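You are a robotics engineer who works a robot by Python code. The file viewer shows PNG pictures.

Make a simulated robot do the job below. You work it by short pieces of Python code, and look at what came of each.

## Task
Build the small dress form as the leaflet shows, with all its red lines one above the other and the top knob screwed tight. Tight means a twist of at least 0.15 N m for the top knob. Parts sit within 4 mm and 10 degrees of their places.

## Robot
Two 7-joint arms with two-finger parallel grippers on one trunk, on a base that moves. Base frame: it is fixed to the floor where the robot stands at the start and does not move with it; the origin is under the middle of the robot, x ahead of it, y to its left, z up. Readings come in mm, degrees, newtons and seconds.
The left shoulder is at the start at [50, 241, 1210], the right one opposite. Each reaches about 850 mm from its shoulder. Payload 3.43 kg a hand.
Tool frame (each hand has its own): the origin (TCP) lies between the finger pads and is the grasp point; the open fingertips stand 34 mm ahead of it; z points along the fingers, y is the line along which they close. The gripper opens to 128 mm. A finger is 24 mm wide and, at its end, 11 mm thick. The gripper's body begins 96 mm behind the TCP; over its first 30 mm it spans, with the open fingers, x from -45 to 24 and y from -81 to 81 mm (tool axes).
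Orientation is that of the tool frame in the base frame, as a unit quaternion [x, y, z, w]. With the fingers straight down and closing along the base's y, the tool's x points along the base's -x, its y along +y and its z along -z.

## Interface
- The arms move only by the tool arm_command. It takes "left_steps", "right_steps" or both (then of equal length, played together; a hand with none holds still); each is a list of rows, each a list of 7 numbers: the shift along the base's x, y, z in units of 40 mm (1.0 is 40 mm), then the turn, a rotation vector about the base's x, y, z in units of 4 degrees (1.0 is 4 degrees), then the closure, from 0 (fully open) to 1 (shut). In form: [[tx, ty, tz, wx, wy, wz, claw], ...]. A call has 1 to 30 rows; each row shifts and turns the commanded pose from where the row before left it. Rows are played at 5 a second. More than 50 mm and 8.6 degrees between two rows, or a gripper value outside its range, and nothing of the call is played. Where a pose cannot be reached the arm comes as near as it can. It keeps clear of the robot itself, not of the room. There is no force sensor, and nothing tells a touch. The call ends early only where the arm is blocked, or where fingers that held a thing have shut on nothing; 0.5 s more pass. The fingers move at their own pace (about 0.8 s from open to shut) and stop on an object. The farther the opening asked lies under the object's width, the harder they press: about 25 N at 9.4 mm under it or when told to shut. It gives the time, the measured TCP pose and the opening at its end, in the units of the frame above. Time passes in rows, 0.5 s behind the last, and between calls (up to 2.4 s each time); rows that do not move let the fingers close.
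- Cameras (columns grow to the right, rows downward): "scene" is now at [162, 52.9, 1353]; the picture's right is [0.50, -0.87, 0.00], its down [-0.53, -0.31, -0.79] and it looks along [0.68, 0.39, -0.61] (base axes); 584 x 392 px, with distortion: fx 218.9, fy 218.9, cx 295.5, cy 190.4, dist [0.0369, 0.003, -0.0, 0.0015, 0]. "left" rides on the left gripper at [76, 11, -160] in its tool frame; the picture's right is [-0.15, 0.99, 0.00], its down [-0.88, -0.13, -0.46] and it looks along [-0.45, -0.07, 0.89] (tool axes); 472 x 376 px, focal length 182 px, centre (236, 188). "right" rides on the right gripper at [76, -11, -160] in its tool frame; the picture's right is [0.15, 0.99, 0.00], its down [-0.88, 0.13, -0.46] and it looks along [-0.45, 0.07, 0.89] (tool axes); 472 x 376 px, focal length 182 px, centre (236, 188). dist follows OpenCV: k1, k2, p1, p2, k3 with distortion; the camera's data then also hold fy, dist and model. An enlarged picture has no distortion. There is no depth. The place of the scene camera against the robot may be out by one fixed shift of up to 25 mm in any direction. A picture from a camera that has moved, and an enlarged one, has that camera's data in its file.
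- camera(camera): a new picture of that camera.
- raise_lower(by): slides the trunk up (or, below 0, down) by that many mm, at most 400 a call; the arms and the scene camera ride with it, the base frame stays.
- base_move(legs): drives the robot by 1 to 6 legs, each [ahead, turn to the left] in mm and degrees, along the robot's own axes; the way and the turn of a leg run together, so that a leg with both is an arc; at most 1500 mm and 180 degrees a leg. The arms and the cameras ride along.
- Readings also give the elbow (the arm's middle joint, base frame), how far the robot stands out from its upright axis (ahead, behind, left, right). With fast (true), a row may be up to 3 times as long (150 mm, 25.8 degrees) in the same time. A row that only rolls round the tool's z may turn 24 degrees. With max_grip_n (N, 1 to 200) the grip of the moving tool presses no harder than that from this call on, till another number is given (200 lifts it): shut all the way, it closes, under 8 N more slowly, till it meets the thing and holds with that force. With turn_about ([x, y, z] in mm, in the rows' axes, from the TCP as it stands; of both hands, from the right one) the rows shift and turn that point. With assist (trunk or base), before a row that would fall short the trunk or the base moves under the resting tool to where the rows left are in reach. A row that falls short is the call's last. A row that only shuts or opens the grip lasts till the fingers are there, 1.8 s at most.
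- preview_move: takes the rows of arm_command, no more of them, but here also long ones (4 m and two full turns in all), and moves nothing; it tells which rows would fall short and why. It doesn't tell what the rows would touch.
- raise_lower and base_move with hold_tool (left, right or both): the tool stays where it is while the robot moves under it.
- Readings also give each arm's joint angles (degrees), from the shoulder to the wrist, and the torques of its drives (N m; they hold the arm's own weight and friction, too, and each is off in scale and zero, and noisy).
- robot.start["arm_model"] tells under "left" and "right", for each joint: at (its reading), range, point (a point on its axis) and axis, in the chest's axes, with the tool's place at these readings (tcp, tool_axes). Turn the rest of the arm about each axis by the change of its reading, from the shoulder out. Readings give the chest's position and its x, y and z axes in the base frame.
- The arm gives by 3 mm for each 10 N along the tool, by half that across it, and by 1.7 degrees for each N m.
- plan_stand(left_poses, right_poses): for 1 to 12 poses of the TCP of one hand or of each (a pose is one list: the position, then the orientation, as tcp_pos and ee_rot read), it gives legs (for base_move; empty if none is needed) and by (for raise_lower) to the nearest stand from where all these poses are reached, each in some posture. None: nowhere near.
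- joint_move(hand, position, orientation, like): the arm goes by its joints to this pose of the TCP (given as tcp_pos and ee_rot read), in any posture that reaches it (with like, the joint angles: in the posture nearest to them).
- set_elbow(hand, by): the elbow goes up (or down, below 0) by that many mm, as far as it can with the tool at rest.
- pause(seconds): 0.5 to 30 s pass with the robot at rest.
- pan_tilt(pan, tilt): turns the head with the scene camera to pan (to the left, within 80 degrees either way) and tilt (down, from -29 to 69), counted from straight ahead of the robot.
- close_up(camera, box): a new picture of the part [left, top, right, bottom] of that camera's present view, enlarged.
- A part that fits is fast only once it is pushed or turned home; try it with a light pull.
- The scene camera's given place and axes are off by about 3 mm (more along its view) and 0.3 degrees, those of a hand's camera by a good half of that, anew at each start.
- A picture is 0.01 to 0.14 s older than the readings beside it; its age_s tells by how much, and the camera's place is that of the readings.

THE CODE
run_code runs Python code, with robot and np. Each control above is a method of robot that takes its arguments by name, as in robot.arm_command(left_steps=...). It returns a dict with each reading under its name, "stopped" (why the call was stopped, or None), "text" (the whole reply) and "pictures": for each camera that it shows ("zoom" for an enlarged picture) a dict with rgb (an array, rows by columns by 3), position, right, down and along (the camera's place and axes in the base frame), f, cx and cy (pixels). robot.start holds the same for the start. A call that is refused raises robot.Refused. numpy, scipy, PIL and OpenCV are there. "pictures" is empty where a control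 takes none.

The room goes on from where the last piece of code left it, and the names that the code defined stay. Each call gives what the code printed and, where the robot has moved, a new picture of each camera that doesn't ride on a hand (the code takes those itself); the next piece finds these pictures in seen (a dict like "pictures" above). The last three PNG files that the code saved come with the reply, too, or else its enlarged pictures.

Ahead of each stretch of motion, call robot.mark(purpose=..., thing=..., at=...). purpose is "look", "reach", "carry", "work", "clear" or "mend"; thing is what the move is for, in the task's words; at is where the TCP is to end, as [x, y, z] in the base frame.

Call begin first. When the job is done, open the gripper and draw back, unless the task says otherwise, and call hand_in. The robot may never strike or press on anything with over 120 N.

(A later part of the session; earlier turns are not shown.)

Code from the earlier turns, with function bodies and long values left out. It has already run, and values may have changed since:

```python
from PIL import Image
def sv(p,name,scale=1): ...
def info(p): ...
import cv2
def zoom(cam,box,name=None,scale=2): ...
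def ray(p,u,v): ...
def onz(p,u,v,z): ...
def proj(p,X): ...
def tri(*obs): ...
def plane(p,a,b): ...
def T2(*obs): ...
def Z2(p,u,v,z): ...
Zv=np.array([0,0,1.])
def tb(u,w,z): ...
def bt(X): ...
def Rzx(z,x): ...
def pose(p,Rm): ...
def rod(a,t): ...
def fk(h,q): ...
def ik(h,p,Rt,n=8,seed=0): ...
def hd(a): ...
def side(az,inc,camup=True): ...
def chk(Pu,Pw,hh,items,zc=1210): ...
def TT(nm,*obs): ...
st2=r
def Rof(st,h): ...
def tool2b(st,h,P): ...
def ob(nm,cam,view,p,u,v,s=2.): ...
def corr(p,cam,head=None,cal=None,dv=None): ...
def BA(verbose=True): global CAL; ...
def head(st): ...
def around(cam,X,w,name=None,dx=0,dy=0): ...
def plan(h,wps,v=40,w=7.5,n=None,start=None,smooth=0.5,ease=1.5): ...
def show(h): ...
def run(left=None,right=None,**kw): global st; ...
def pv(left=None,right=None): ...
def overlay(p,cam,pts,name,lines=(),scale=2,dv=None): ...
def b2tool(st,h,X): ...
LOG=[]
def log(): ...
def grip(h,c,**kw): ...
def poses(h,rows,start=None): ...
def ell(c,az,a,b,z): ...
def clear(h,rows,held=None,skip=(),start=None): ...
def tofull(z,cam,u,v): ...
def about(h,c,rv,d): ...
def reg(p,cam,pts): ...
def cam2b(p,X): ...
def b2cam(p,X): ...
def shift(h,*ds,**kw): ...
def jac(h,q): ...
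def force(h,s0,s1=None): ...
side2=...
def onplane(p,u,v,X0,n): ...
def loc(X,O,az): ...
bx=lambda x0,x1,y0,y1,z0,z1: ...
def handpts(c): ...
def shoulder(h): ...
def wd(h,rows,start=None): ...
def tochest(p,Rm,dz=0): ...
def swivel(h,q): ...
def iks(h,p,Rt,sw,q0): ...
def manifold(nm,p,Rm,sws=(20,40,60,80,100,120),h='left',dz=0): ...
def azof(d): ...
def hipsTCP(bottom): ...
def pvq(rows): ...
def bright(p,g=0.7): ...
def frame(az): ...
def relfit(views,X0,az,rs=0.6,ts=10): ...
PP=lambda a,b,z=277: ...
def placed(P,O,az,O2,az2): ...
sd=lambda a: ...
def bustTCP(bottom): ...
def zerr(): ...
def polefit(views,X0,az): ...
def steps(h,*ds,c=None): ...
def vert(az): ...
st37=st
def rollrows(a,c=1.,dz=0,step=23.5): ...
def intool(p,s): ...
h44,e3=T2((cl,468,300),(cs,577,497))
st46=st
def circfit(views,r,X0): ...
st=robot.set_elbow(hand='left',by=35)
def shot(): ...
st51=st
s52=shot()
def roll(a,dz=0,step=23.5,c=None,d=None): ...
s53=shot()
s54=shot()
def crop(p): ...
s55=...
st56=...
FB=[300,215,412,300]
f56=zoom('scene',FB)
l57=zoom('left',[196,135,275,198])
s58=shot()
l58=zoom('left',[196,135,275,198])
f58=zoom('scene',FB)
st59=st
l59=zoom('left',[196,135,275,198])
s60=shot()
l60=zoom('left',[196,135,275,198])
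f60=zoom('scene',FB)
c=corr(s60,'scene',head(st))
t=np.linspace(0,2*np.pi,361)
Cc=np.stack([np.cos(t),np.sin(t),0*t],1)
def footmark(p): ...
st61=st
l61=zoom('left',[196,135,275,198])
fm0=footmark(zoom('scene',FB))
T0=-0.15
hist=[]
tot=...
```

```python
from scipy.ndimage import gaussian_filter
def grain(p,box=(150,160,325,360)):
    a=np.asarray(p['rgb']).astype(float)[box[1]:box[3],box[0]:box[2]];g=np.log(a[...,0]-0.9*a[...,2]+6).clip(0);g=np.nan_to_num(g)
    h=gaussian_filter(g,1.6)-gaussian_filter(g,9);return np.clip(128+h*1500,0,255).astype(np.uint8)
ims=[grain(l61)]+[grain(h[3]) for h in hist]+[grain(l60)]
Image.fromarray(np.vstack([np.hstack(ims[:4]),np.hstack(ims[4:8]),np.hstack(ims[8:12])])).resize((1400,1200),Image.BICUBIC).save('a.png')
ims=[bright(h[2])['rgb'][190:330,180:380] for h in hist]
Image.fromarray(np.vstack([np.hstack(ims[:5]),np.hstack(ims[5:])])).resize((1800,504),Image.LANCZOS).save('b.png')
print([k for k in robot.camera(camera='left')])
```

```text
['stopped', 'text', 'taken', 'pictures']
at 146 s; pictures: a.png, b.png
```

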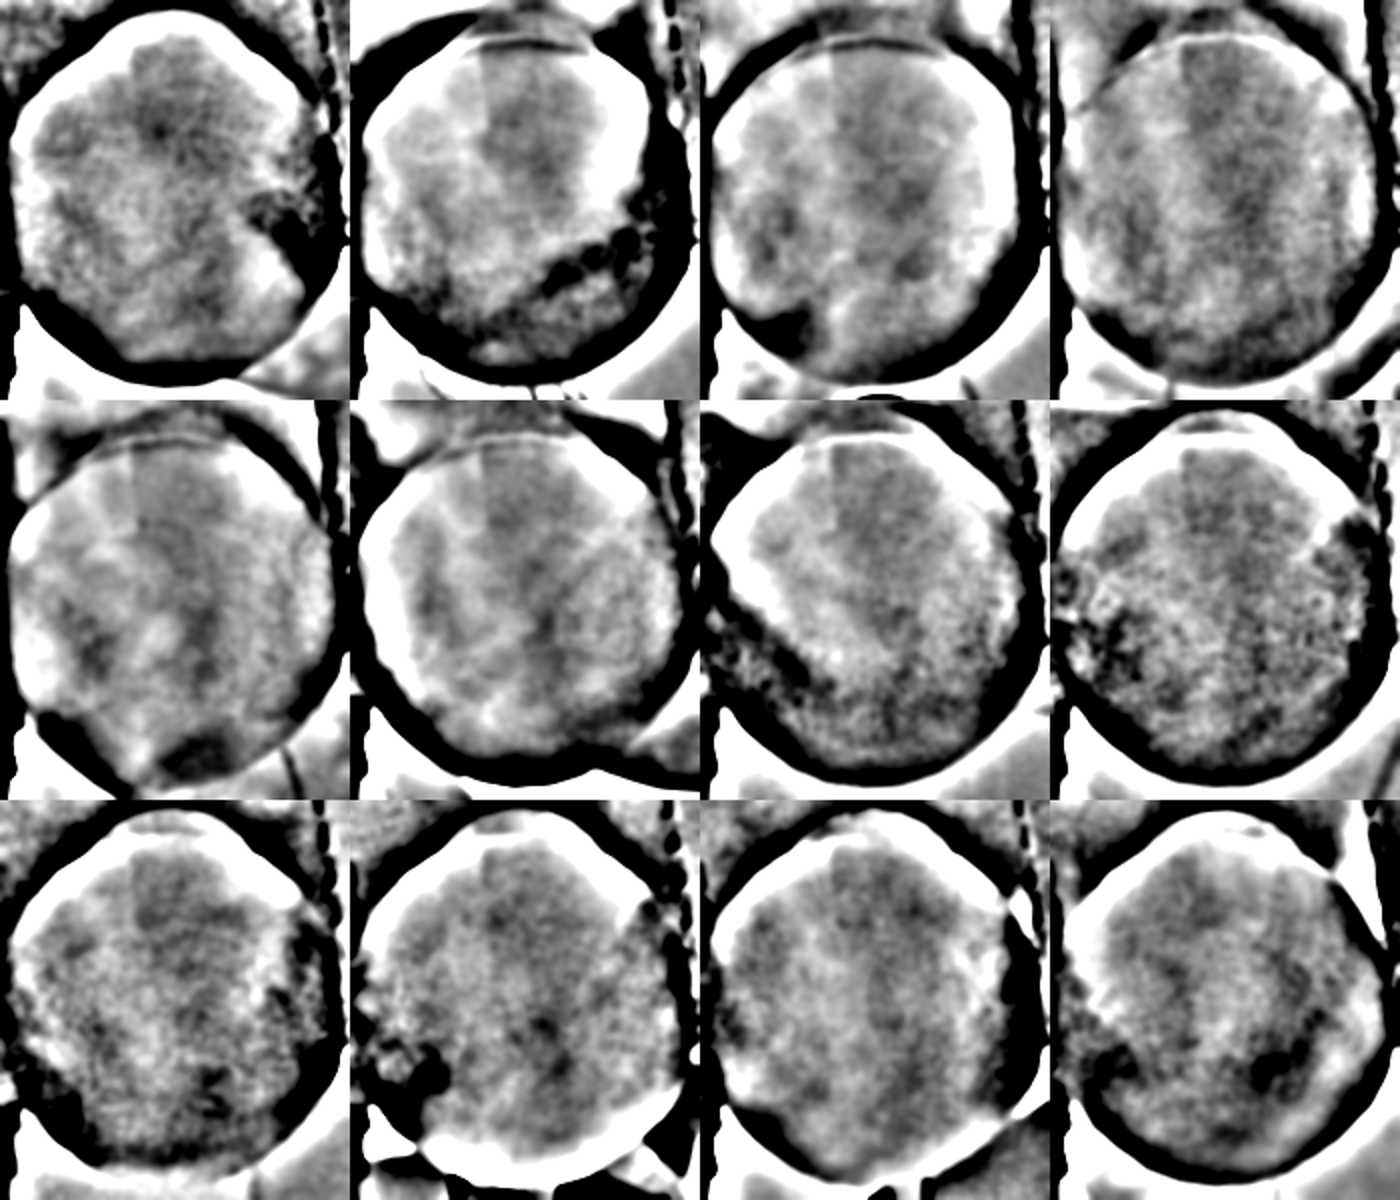

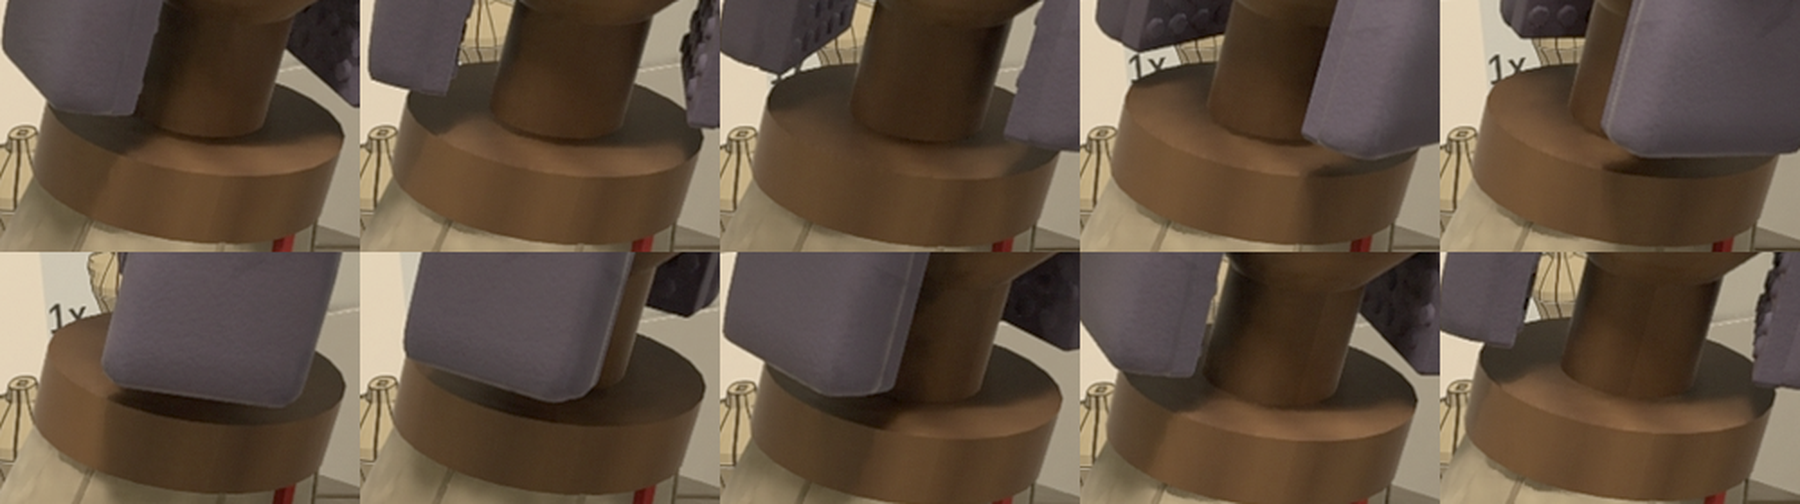

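```python
def turn(a,step=12,dz=None):
    global tot
    run(left=roll(a,dz=-1.25*a/360 if dz is None else dz,step=step));tot+=a
    tq=T0-st['left_joint torques'][6];fm=footmark(zoom('scene',FB));print('   turned',tot,'twist',round(tq,2),'foot mark',fm);hist.append((tot,tq,shot(),zoom('left',[196,135,275,198])));return tq,fm
def look(k=3):
    Image.fromarray(np.hstack([grain(h[3]) for h in hist[-k:]])).resize((350*k,400),Image.BICUBIC).save('a.png')
    side2([crop(h[2]) for h in hist[-3:]],'b.png',2);side2([bright(f60),bright(zoom('scene',FB))],'c.png',1.2)
turn(34);look()
```

```text
left t 146.7 tcp [ 684.8   60.9 1256.8] err [1.6 0.8 2.6] [ 0.2  0.1 -0.3] open 29.5 q [119.0, 13.5, -89.0, 58.7, 111.0, -110.8, -156.7] tq [14.12, 0.54, 4.48, -1.97, -0.08, -0.15, -0.18] elbow [ 712.4  335.5 1377.5] chest z 1229.9  
   turned 331 twist 0.03 foot mark [370.9 293.1]
at 147 s; pictures: scene, a.png, b.png, c.png
```

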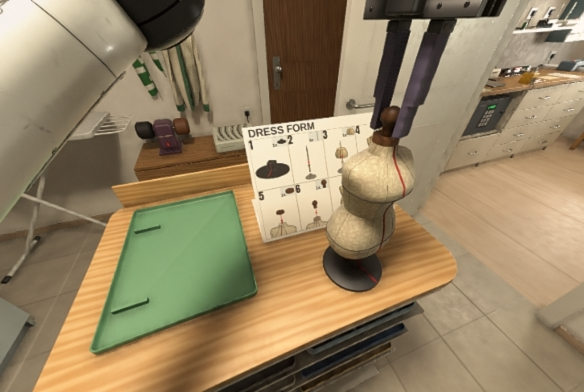

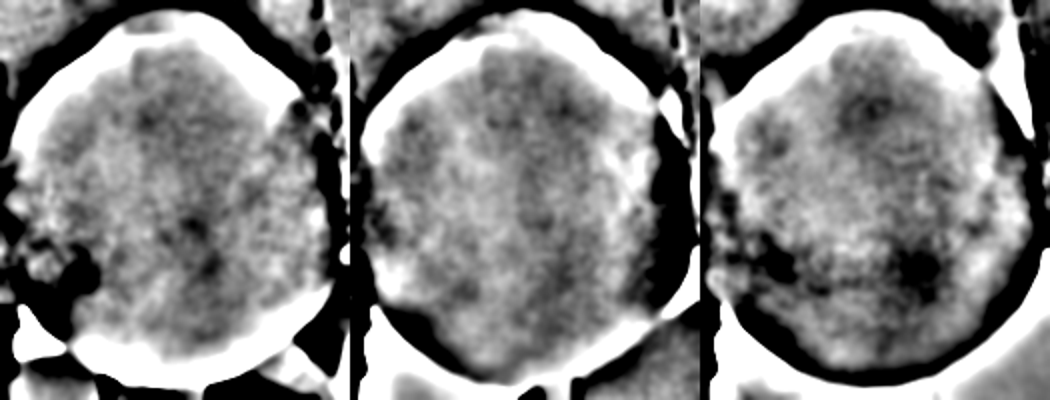

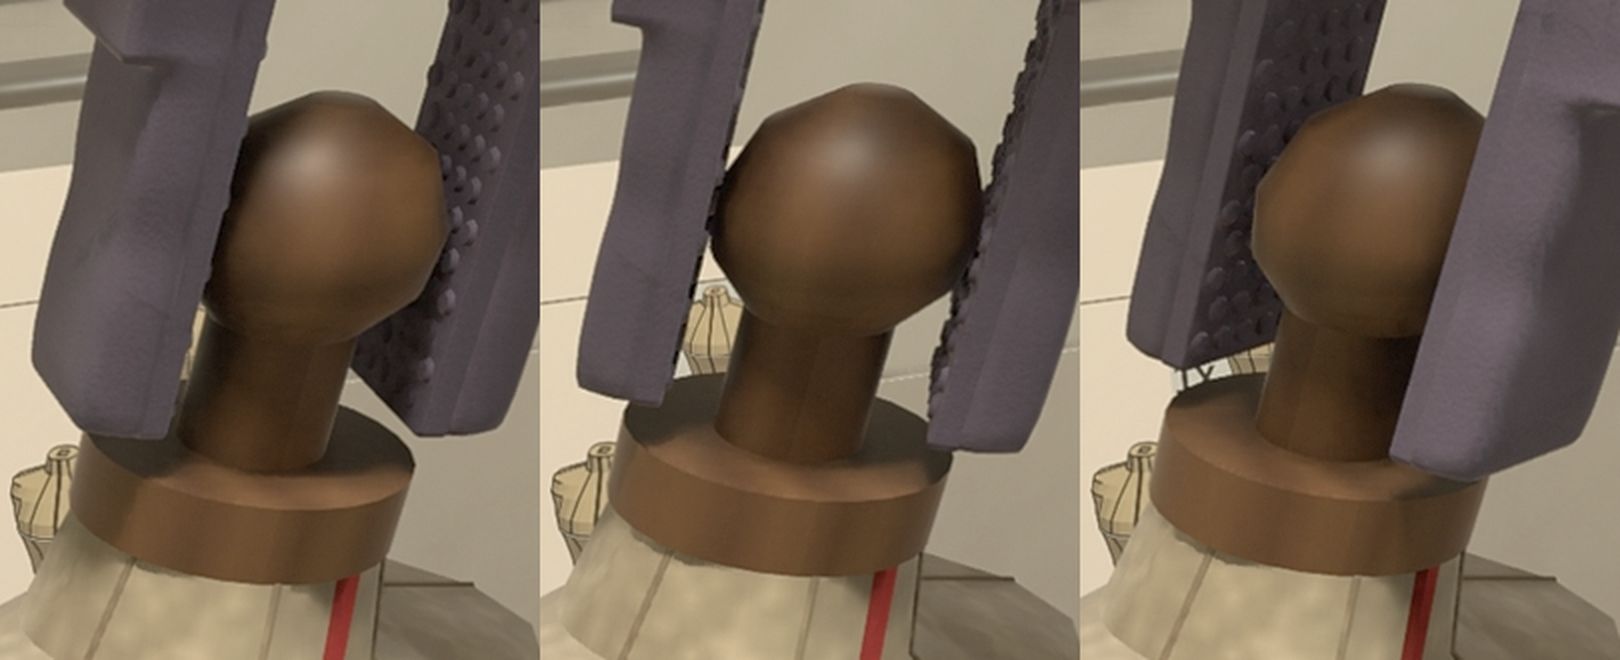

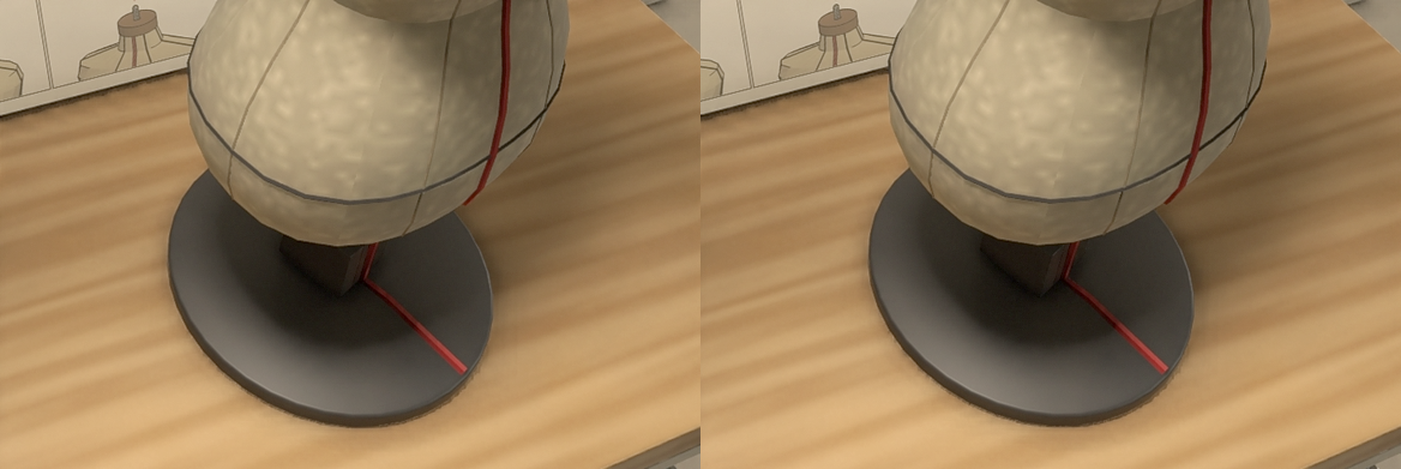

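```python
def gray(p): return np.asarray(p['rgb']).astype(np.float32).mean(2)
def match(g,T,x0,y0,m=14):
    h,w=T.shape;Rr=cv2.matchTemplate(g[y0-m:y0+h+m,x0-m:x0+w+m],T,cv2.TM_CCOEFF_NORMED);j,i=np.unravel_index(Rr.argmax(),Rr.shape);j=np.clip(j,1,2*m-1);i=np.clip(i,1,2*m-1)
    sp=lambda a,b,c:0.5*(a-c)/(a-2*b+c)
    return np.array([i-m+sp(*Rr[j,i-1:i+2]),j-m+sp(*Rr[j-1:j+2,i]),Rr.max()])
g0=gray(hist[9][2]);Tk=g0[72:112,275:330];Tb=g0[318:372,318:392];Tc=g0[275:325,180:240]
def adv(p):
    g=gray(p);k=match(g,Tk,275,72,20);b=match(g,Tb,318,318,10);c=match(g,Tc,180,275,10);return np.round([(k[1]-1.15*b[1])/4.45,(c[1]-b[1])/3.8,k[2],b[2],c[2]],2)
for nm,p in[(-900,s53),(-850,s54),(-660,s55),(-330,s58),(0,s60)]+[(h[0],h[2]) for h in hist]: print(nm,adv(p))
```

```text
-900 [-3.4   0.22  0.8   0.78  0.86]
-850 [-3.53  0.14  0.93  0.73  0.82]
-660 [-3.09 -0.16  0.53  0.84  0.87]
-330 [-2.48  0.15  0.59  0.9   0.96]
0 [-1.47 -0.14  0.61  0.91  0.96]
90 [-1.45  0.12  0.8   0.9   0.77]
113 [-0.76 -0.13  1.    0.95  0.86]
136 [-0.94  0.47  0.97  0.88  0.82]
159 [-1.11 -0.36  0.23  0.74  0.9 ]
182 [-4.94 -0.45  0.24  0.8   0.87]
205 [-1.04 -0.2   0.73  0.8   0.85]
228 [-2.05  0.13  0.64  0.85  0.79]
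251 [-2.46  2.43  0.66  0.75  0.82]
274 [-0.74  0.2   0.93  0.96  0.82]
297 [0.   0.01 1.   1.   1.  ]
331 [-0.53 -0.01  0.6   0.88  0.97]
at 147 s; pictures: none, as the robot has not moved
```

```python
grip('left',0.66)
run(left=roll(-240,dz=0.5));st62=st
grip('left',1.0);fm0=footmark(zoom('scene',FB));tot=0;hist.append((0,0,shot(),zoom('left',[196,135,275,198])))
for a in [23]*3:
    tq,fm=turn(a)
    if tq>0.13 or st['stopped'] or np.abs(fm-fm0).max()>3: break
look(4)
```

```text
left t 147.4 tcp [ 684.2   59.8 1254.7] err [ 0.9 -0.3  0.5] [ 0.2  0.1 -0.3] open 43.9 q [118.9, 13.5, -88.9, 58.7, 110.9, -110.9, -156.7] tq [14.56, 0.98, 4.09, -1.64, 0.01, -0.08, -0.08] elbow [ 712.4  335.5 1377.5] chest z 1229.9  
left t 150.1 tcp [ 683.6   61.8 1256. ] err [0.3 1.7 1.3] [-0.3 -0.1  0.1] open 43.9 q [134.6, 9.6, -120.8, 59.1, 137.3, -97.2, 74.5] tq [13.34, 2.0, 3.27, -3.9, -0.04, -0.04, -0.18] elbow [ 669.3  354.6 1435.1] chest z 1229.3  
left t 151.8 tcp [ 683.5   61.7 1255.9] err [0.2 1.6 1.2] [-0.3 -0.1  0.1] open 29.5 q [134.6, 9.7, -120.8, 59.1, 137.3, -97.2, 74.6] tq [13.58, 2.0, 3.06, -3.97, 0.05, -0.09, -0.14] elbow [ 672.3  354.6 1438.2] chest z 1229.3  
left t 152.6 tcp [ 683.6   61.8 1255.9] err [0.3 1.7 1.2] [-0.2 -0.1 -0. ] open 29.5 q [132.1, 11.0, -115.3, 59.2, 132.6, -99.2, 53.5] tq [13.79, 2.12, 3.52, -3.87, 0.0, -0.08, -0.19] elbow [ 680.6  357.7 1429.7] chest z 1229.3  
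   turned 23 twist 0.04 foot mark [371.  292.4]
left t 153.4 tcp [ 683.7   61.5 1255.8] err [0.5 1.3 1.2] [ 0.2  0.  -0.2] open 29.5 q [130.4, 11.3, -112.1, 58.5, 129.9, -101.0, 31.3] tq [14.01, 1.02, 3.68, -3.57, -0.07, -0.18, -0.18] elbow [ 686.6  355.5 1422.9] chest z 1228.9  
   turned 46 twist 0.03 foot mark [371.  291.7]
left t 154.1 tcp [ 683.5   61.3 1255.8] err [0.2 1.2 1.3] [ 0.1  0.1 -0.1] open 29.5 q [128.8, 11.8, -108.9, 58.5, 127.2, -102.3, 9.5] tq [13.68, 1.9, 3.81, -2.86, -0.05, -0.11, -0.19] elbow [ 691.5  348.5 1414.5] chest z 1229.0  
   turned 69 twist 0.04 foot mark [371.1 292.1]
at 154 s; pictures: scene, a.png, b.png, c.png
```

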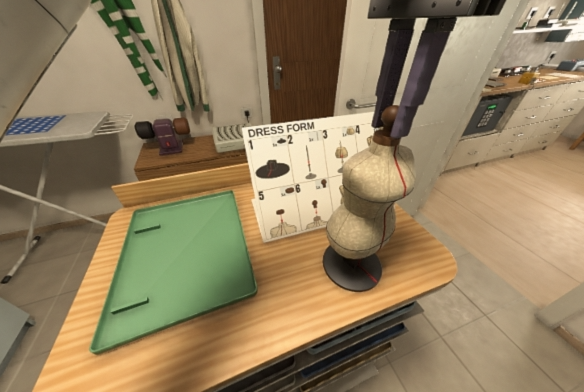

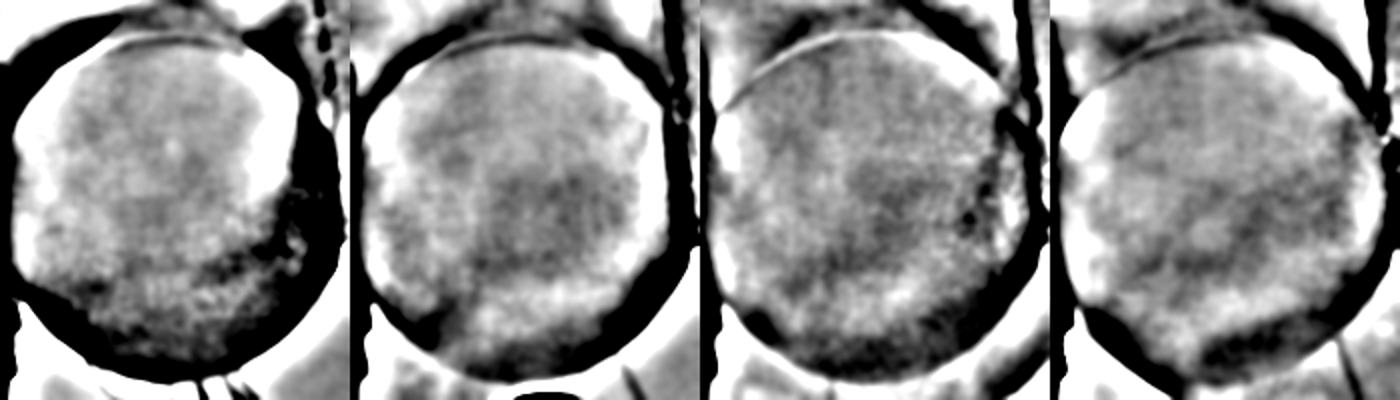

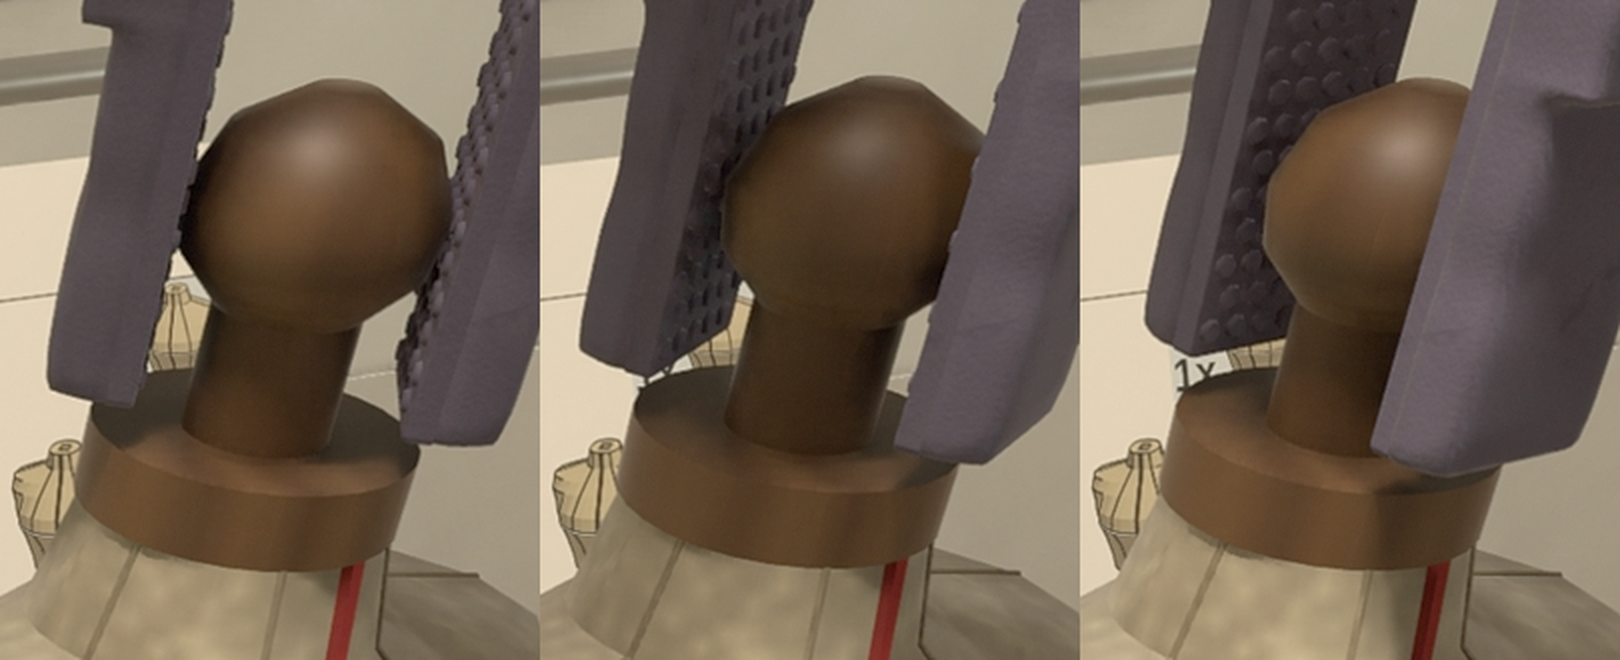

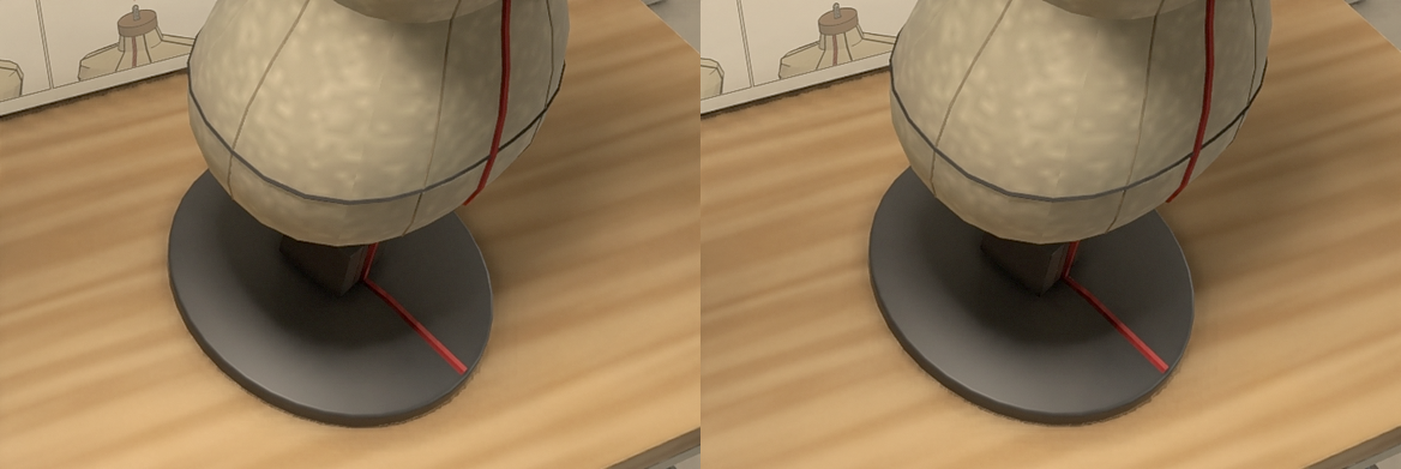

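```python
def edges(p):
    a=np.asarray(p['rgb']).astype(float);chroma=gaussian_filter((a[...,0]-a[...,2])/(a.sum(2)+20),0.8);g=gaussian_filter(np.log(a.mean(2)+8),0.8)
    def sub(prof,y0,sign):
        d=sign*np.gradient(prof);j=int(np.clip(d.argmax(),1,len(d)-2));return y0+j+0.5*(d[j-1]-d[j+1])/(d[j-1]-2*d[j]+d[j+1])
    xs=np.arange(255,322);ys=np.array([sub(g[308:345,x],308,1) for x in xs]);pf=np.polyfit(xs-300,ys,2);xb=300-pf[1]/2/pf[0];yb=np.polyval(pf,xb-300)
    # left silhouette of the cap gives the side shift
    yy=int(round(yb-52));xl=np.mean([sub(g[y,180:225],180,-1)+0.22*(y-(yb-52)) for y in range(yy-5,yy+6)])
    yb=np.polyval(pf,xl+95-300)
    xt=int(round(xl+127));tops=[sub(g[55:100,x],55,-1) for x in range(xt-5,xt+6)]
    return xl,yb,np.median(tops),np.std(tops)
g0=gray(hist[9][2]);Tn=g0[352:388,185:230]
for nm,p in[(-900,s52),(-900,s53),(-850,s54),(-660,s55),(-330,s58),(0,s60)]+[(h[0],h[2]) for h in hist]:
    xl,yb,yt,sd_=edges(p);g=gray(p);g=np.pad(g,((0,20),(0,0)),'edge');n=match(g-gaussian_filter(g,4),(g0-gaussian_filter(g0,4))[358:384,190:225],190,358,9)
    print(nm,'knob top to cap edge px',round(yb-yt,2),'sd',round(sd_,1),'| cap edge to neck base',round(n[1]-yb+328,2),round(n[2],2),'| xl',round(xl,1),'yb',round(yb,2))
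c=corr(s60,'scene',head(st));print('px per mm at the top',proj(c,h44+42*Zv)-proj(c,h44+43*Zv))
```

```text
-900 knob top to cap edge px 257.87 sd 1.2 | cap edge to neck base 2.23 0.89 | xl 188.0 yb 328.02
-900 knob top to cap edge px 256.78 sd 1.2 | cap edge to neck base 2.33 0.88 | xl 187.9 yb 329.68
-850 knob top to cap edge px 255.94 sd 1.2 | cap edge to neck base 2.3 0.88 | xl 187.9 yb 328.1
-660 knob top to cap edge px 254.62 sd 1.2 | cap edge to neck base 2.12 0.92 | xl 188.7 yb 324.68
-330 knob top to cap edge px 253.08 sd 1.0 | cap edge to neck base 1.47 0.9 | xl 188.6 yb 325.23
0 knob top to cap edge px 248.48 sd 0.9 | cap edge to neck base 0.47 0.95 | xl 187.9 yb 329.61
90 knob top to cap edge px 245.4 sd 1.2 | cap edge to neck base 1.1 0.93 | xl 188.2 yb 323.84
113 knob top to cap edge px 246.02 sd 1.2 | cap edge to neck base 1.16 0.92 | xl 188.8 yb 324.57
136 knob top to cap edge px 245.58 sd 1.1 | cap edge to neck base 1.08 0.93 | xl 188.6 yb 325.77
159 knob top to cap edge px 246.54 sd 6.4 | cap edge to neck base 1.2 0.91 | xl 188.2 yb 324.61
182 knob top to cap edge px 261.19 sd 9.2 | cap edge to neck base 1.09 0.92 | xl 188.6 yb 325.62
205 knob top to cap edge px 245.15 sd 0.3 | cap edge to neck base 1.21 0.95 | xl 188.3 yb 322.79
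228 knob top to cap edge px 244.99 sd 3.3 | cap edge to neck base 1.14 0.89 | xl 188.9 yb 323.43
251 knob top to cap edge px 238.93 sd 9.3 | cap edge to neck base 0.99 0.91 | xl 188.1 yb 329.88
274 knob top to cap edge px 244.1 sd 1.0 | cap edge to neck base 1.59 0.94 | xl 187.8 yb 330.32
297 knob top to cap edge px 244.22 sd 0.9 | cap edge to neck base 1.66 1.0 | xl 187.5 yb 326.34
331 knob top to cap edge px 244.9 sd 0.8 | cap edge to neck base 0.61 0.9 | xl 188.5 yb 326.95
0 knob top to cap edge px 243.62 sd 1.1 | cap edge to neck base 1.22 0.92 | xl 188.0 yb 324.55
23 knob top to cap edge px 243.89 sd 1.1 | cap edge to neck base 1.09 0.9 | xl 188.8 yb 324.62
46 knob top to cap edge px 242.71 sd 1.2 | cap edge to neck base 1.29 0.94 | xl 188.5 yb 322.62
69 knob top to cap edge px 250.23 sd 10.2 | cap edge to neck base 1.44 0.95 | xl 188.3 yb 323.45
px per mm at the top [[-1.17535217  4.36447883]]
at 154 s; pictures: none, as the robot has not moved
```

```python
for a in [24]*7:
    tq,fm=turn(a,dz=-a/360)
    if tq>0.12 or st['stopped'] or np.abs(fm-fm0).max()>3: break
look(4)
for h in hist[-7:]:
    xl,yb,yt,sd_=edges(h[2]);print(h[0],round(yb-yt,2),round(sd_,1),round(yb,1))
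```

```text
left t 154.8 tcp [ 683.6   61.4 1255.7] err [0.3 1.3 1.3] [ 0.3  0.2 -0.1] open 29.5 q [127.2, 12.3, -105.5, 58.4, 124.5, -103.7, -13.6] tq [13.77, 1.82, 3.91, -2.7, -0.09, -0.13, -0.2] elbow [ 693.4  346.6 1407.6] chest z 1229.2  
   turned 93 twist 0.05 foot mark [371.  292.4]
left t 155.5 tcp [ 684.    61.6 1255.6] err [0.8 1.5 1.2] [ 0.2  0.1 -0.1] open 29.5 q [125.8, 12.7, -102.7, 58.5, 122.2, -104.8, -36.7] tq [13.89, 1.27, 3.96, -2.97, 0.07, -0.17, -0.15] elbow [ 698.3  348.1 1403.2] chest z 1229.7  
   turned 117 twist 0.0 foot mark [370.9 292.9]
left t 156.3 tcp [ 683.4   61.8 1255.6] err [0.1 1.7 1.3] [ 0.1 -0.2 -0.2] open 29.5 q [124.5, 13.1, -100.0, 59.0, 119.9, -105.8, -59.9] tq [13.94, 1.43, 4.27, -2.61, -0.05, -0.17, -0.16] elbow [ 702.4  345.6 1398.4] chest z 1231.6  
   turned 141 twist 0.01 foot mark [370.4 293.7]
left t 157.3 tcp [ 683.2   61.6 1255.5] err [-0.   1.4  1.3] [ 0.1 -0.  -0.2] open 29.5 q [122.2, 13.4, -95.5, 59.0, 116.3, -107.8, -82.7] tq [14.33, 0.57, 3.89, -2.24, 0.02, -0.03, -0.2] elbow [ 707.6  344.4 1389.7] chest z 1231.5  
   turned 165 twist 0.05 foot mark [370.5 293.5]
left t 158.1 tcp [ 683.2   61.7 1254.8] err [0.  1.5 0.6] [ 0.1 -0.1 -0.1] open 29.5 q [121.4, 13.4, -93.7, 58.9, 114.8, -108.7, -106.3] tq [14.44, 0.71, 4.53, -1.77, 0.0, -0.07, -0.22] elbow [ 709.7  340.2 1386.9] chest z 1228.7  
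   turned 189 twist 0.07 foot mark [370.8 292.4]
left t 158.8 tcp [ 683.2   61.7 1254.8] err [0.  1.5 0.7] [-0.  -0.3 -0.1] open 29.5 q [120.2, 13.6, -91.4, 59.2, 112.9, -109.5, -129.6] tq [13.94, 1.24, 4.4, -1.84, 0.06, -0.19, -0.28] elbow [ 711.   338.6 1384.4] chest z 1229.9  
   turned 213 twist 0.13 foot mark [370.1 293. ]
69 250.23 10.2 323.5
93 246.82 8.7 324.4
117 243.47 0.3 326.5
141 240.2 0.8 330.9
165 242.49 10.2 330.7
189 240.99 1.1 326.4
213 244.23 0.3 331.4
at 159 s; pictures: scene, a.png, b.png, c.png
```

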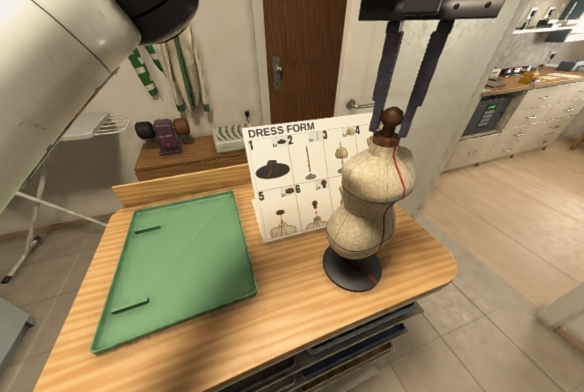

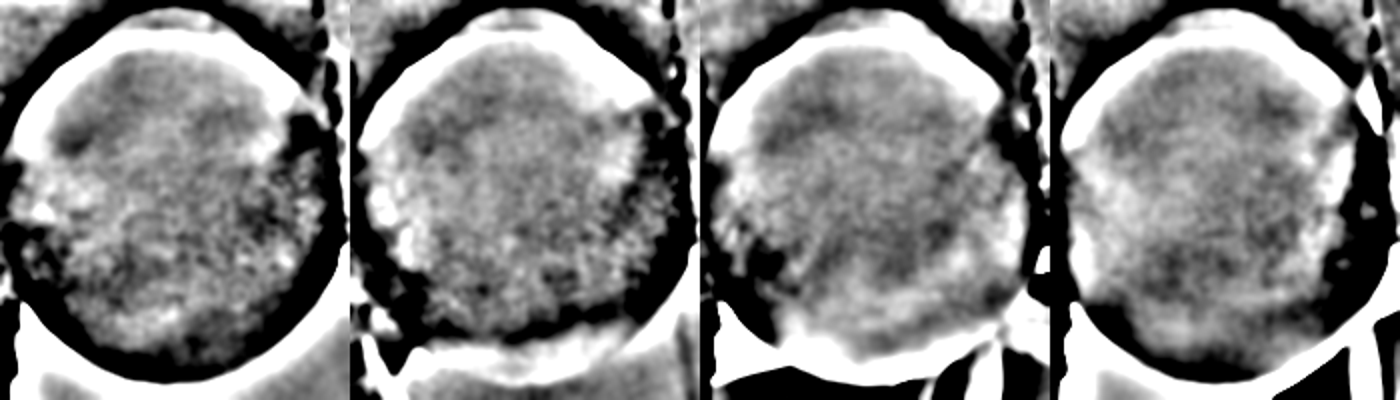

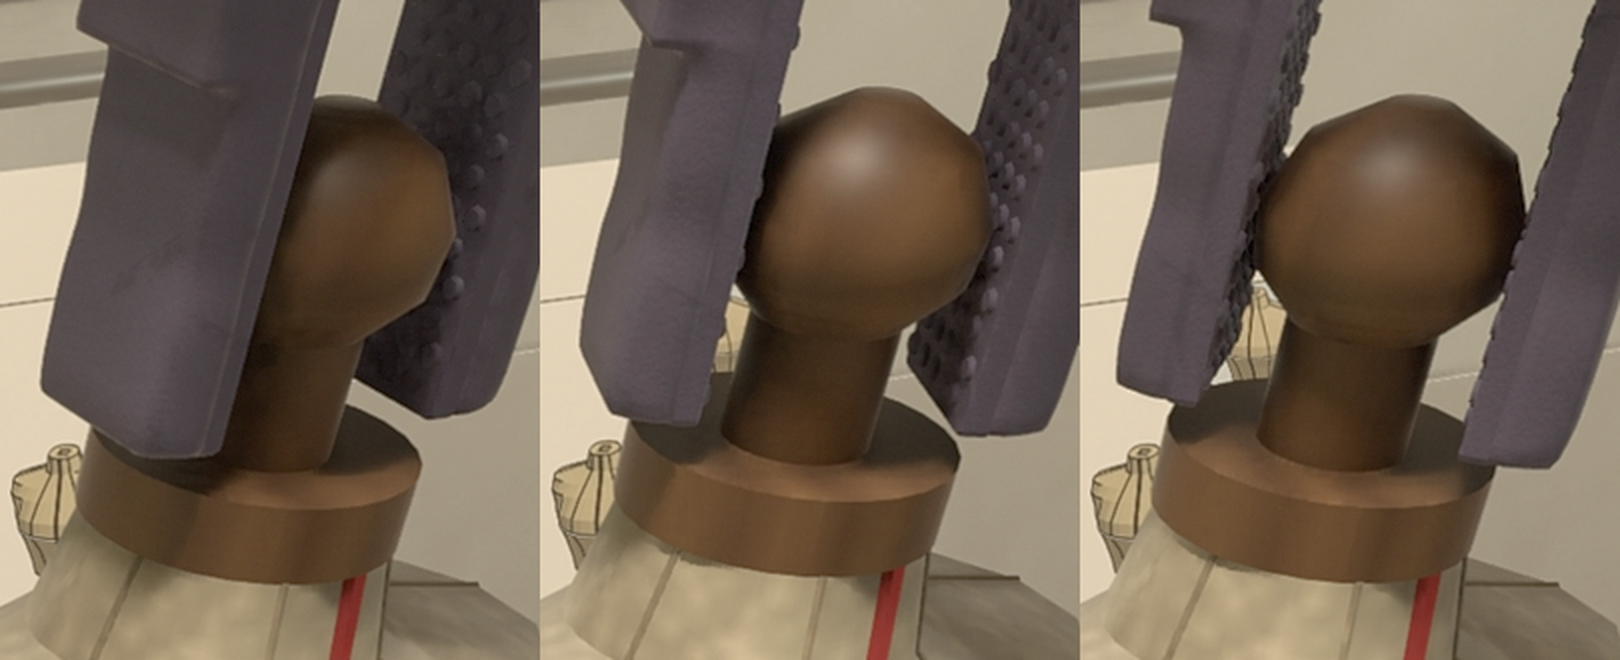

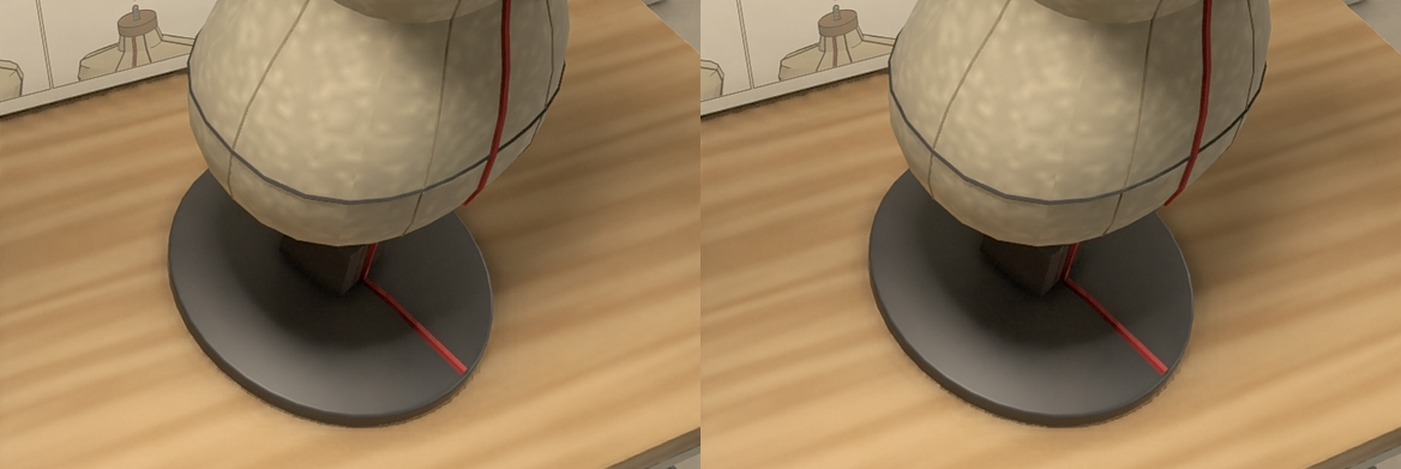

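```python
turn(10,dz=0);look(3)
```

```text
left t 159.3 tcp [ 683.6   61.6 1254.8] err [0.4 1.5 0.7] [ 0.1 -0.3  0.2] open 29.5 q [119.4, 13.7, -89.8, 59.3, 111.6, -110.2, -139.0] tq [14.26, 1.42, 4.67, -1.46, 0.04, -0.08, -0.31] elbow [ 712.7  339.4 1377.7] chest z 1229.9  
   turned 223 twist 0.16 foot mark [370.1 292.9]
at 159 s; pictures: scene, a.png, b.png, c.png
```

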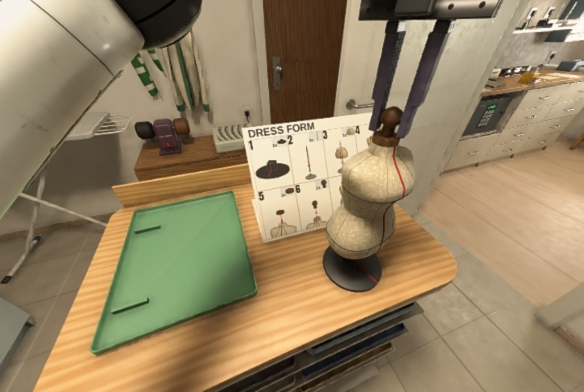

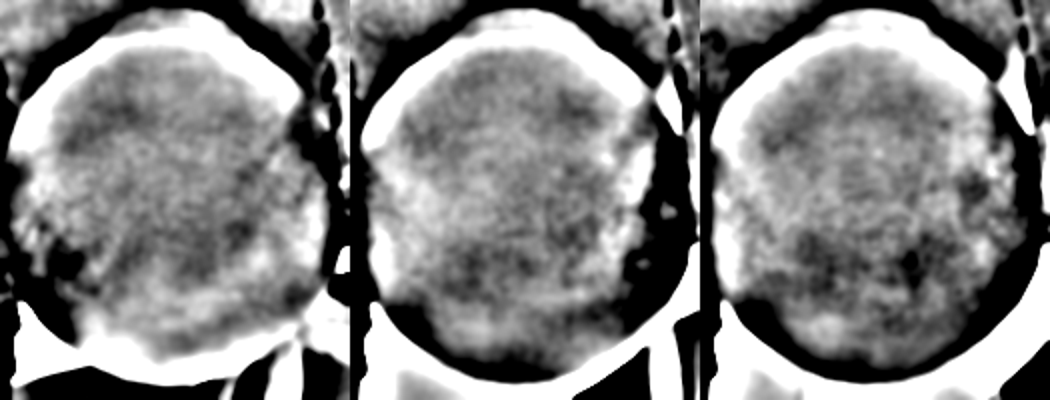

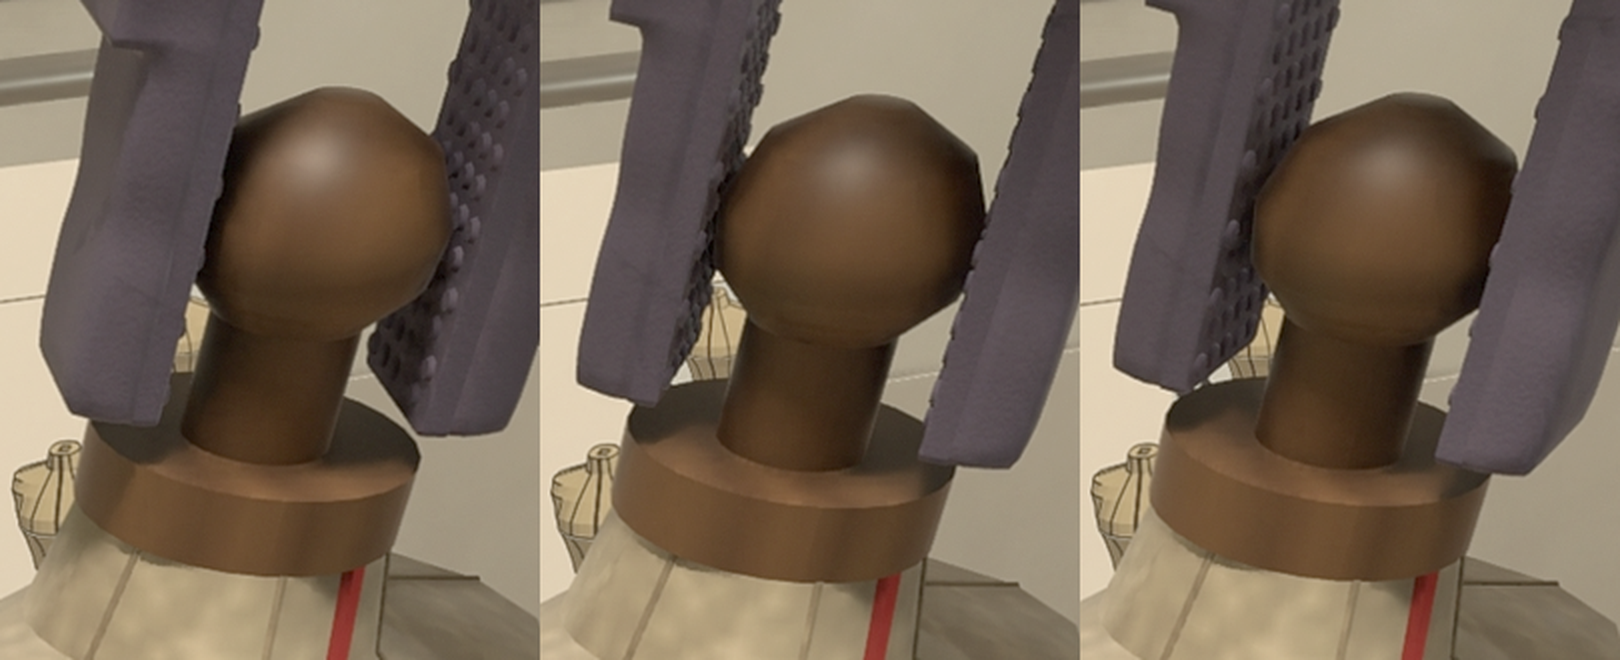

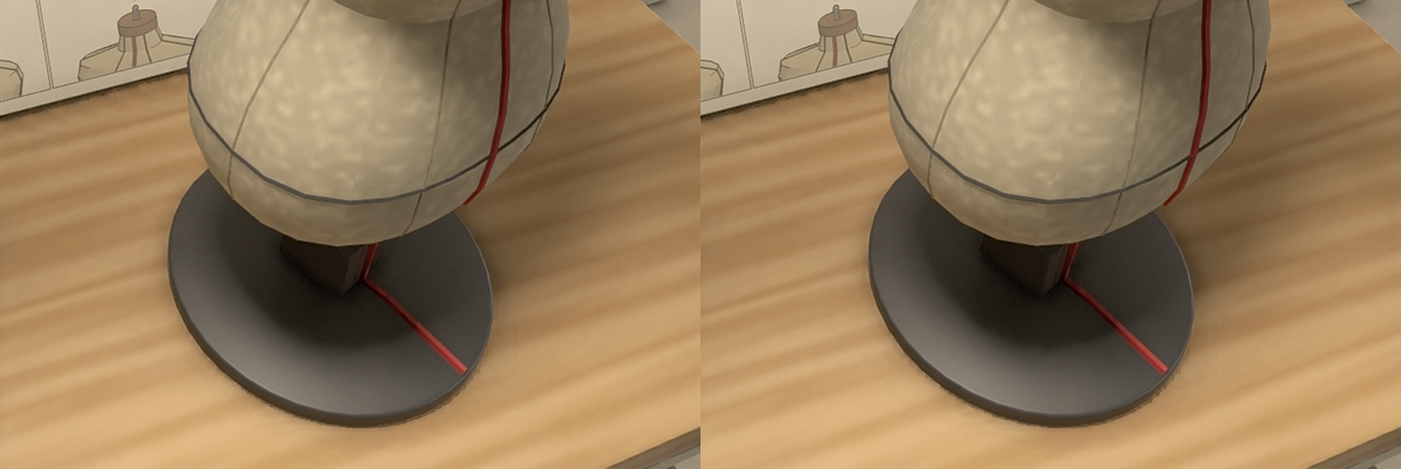

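```python
base7=[e['st']['left_joint torques'][6] for e in LOG if e['st']['time_s'] in(35.5,40.4,60.3,80.4,87.4,88.5,92.5,96.6,104.0,105.9)]+[s['left_joint torques'][6] for s in(st2,st37,st46,st51,st56,st59,st61,st62)]
print('zero of the wrist torque',np.mean(base7),np.std(base7))
turn(22,dz=0);look(3)
tt=[st['left_joint torques'][6]]+[robot.pause(seconds=0.5)['left_joint torques'][6] for _ in range(3)];print(tt,np.mean(base7)-np.mean(tt))
```

```text
zero of the wrist torque -0.14555555555555558 0.036548631563107836
left t 160.0 tcp [ 683.7   61.6 1254.8] err [0.5 1.5 0.7] [-0.1 -0.2  0.2] open 29.6 q [118.5, 13.7, -88.1, 59.3, 110.2, -111.0, -160.7] tq [14.19, 1.0, 4.34, -1.38, 0.03, -0.16, -0.34] elbow [ 715.7  337.  1374.9] chest z 1229.7  
   turned 245 twist 0.19 foot mark [370.4 293. ]
[-0.34, -0.25, -0.25, -0.22] 0.11944444444444444
at 161 s; pictures: scene, a.png, b.png, c.png
```

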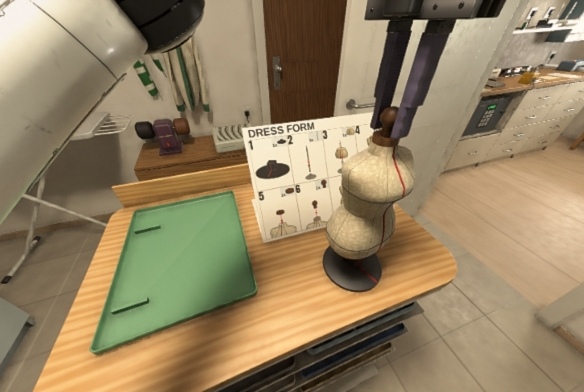

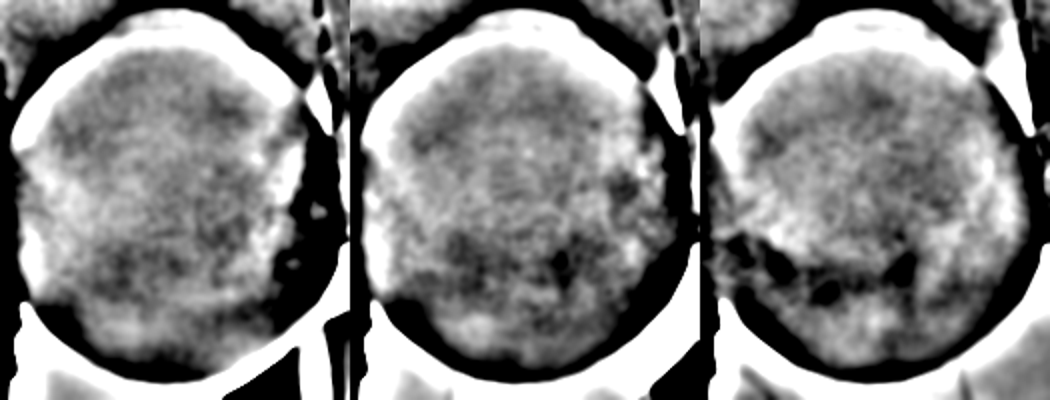

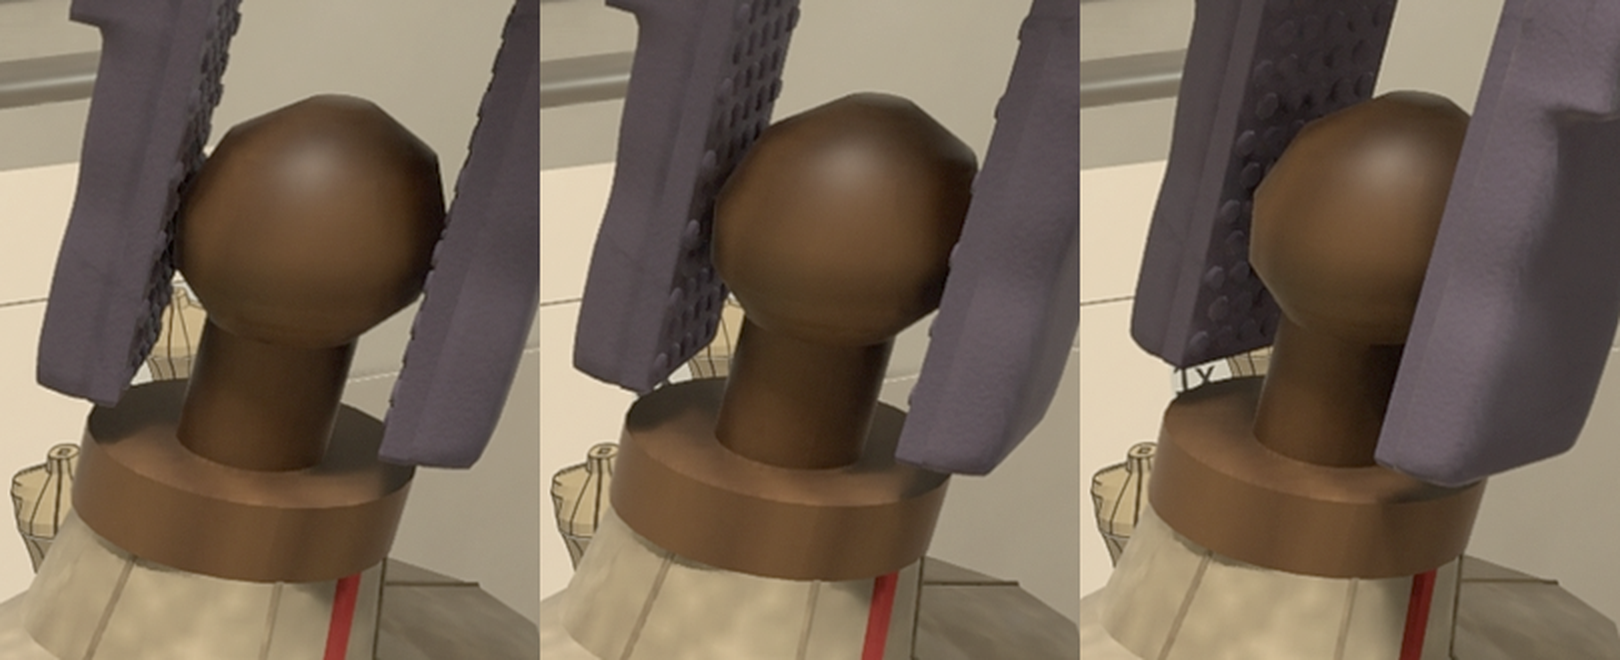

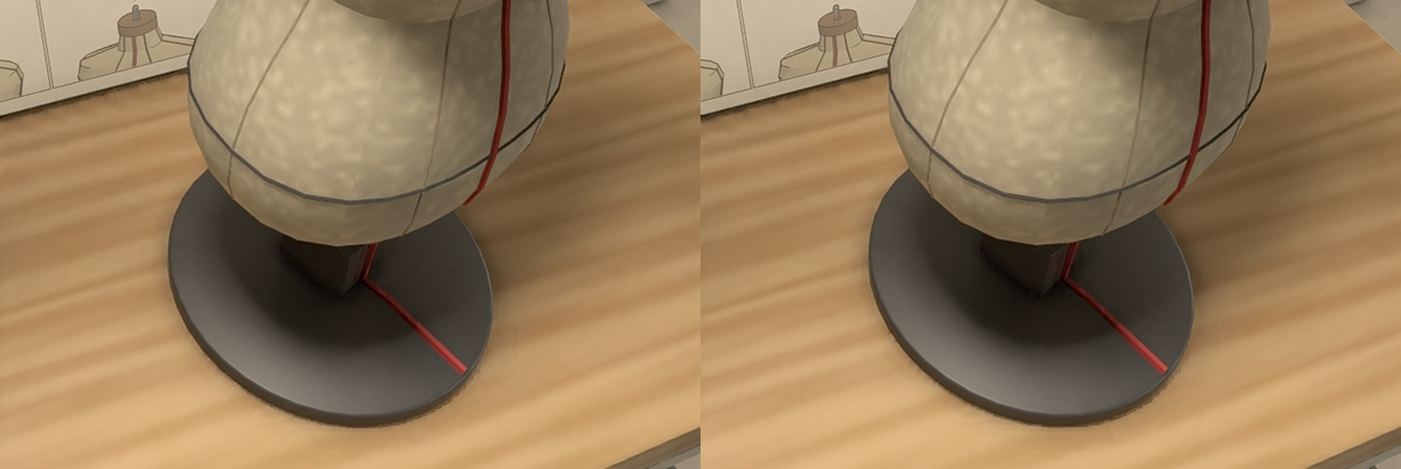

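```python
pl=roll(8,step=8);t=pvq(pl[0]);print(t)
if t.startswith('every'):
    run(left=([[0,0,0,0,0,0,1.]]+pl[0],pl[1]),max_grip_n=18);tot+=8
    tt=[st['left_joint torques'][6]]+[robot.pause(seconds=0.5)['left_joint torques'][6] for _ in range(1)];print(tt,np.mean(base7)-np.array(tt),footmark(zoom('scene',FB)))
    hist.append((tot,0,shot(),zoom('left',[196,135,275,198])));look(3)
```

```text
every row is in reach
left t 162.3 tcp [ 683.4   62.1 1254.8] err [0.2 2.  0.7] [0.  0.  0.2] open 29.5 q [117.9, 13.7, -86.8, 59.1, 109.4, -111.7, -168.5] tq [14.54, 0.95, 4.33, -1.39, 0.11, -0.08, -0.39] elbow [ 716.5  336.7 1373.9] chest z 1229.7  
[-0.39, -0.28] [0.24444444 0.13444444] [370.5 293.1]
at 163 s; pictures: scene, a.png, b.png, c.png
```

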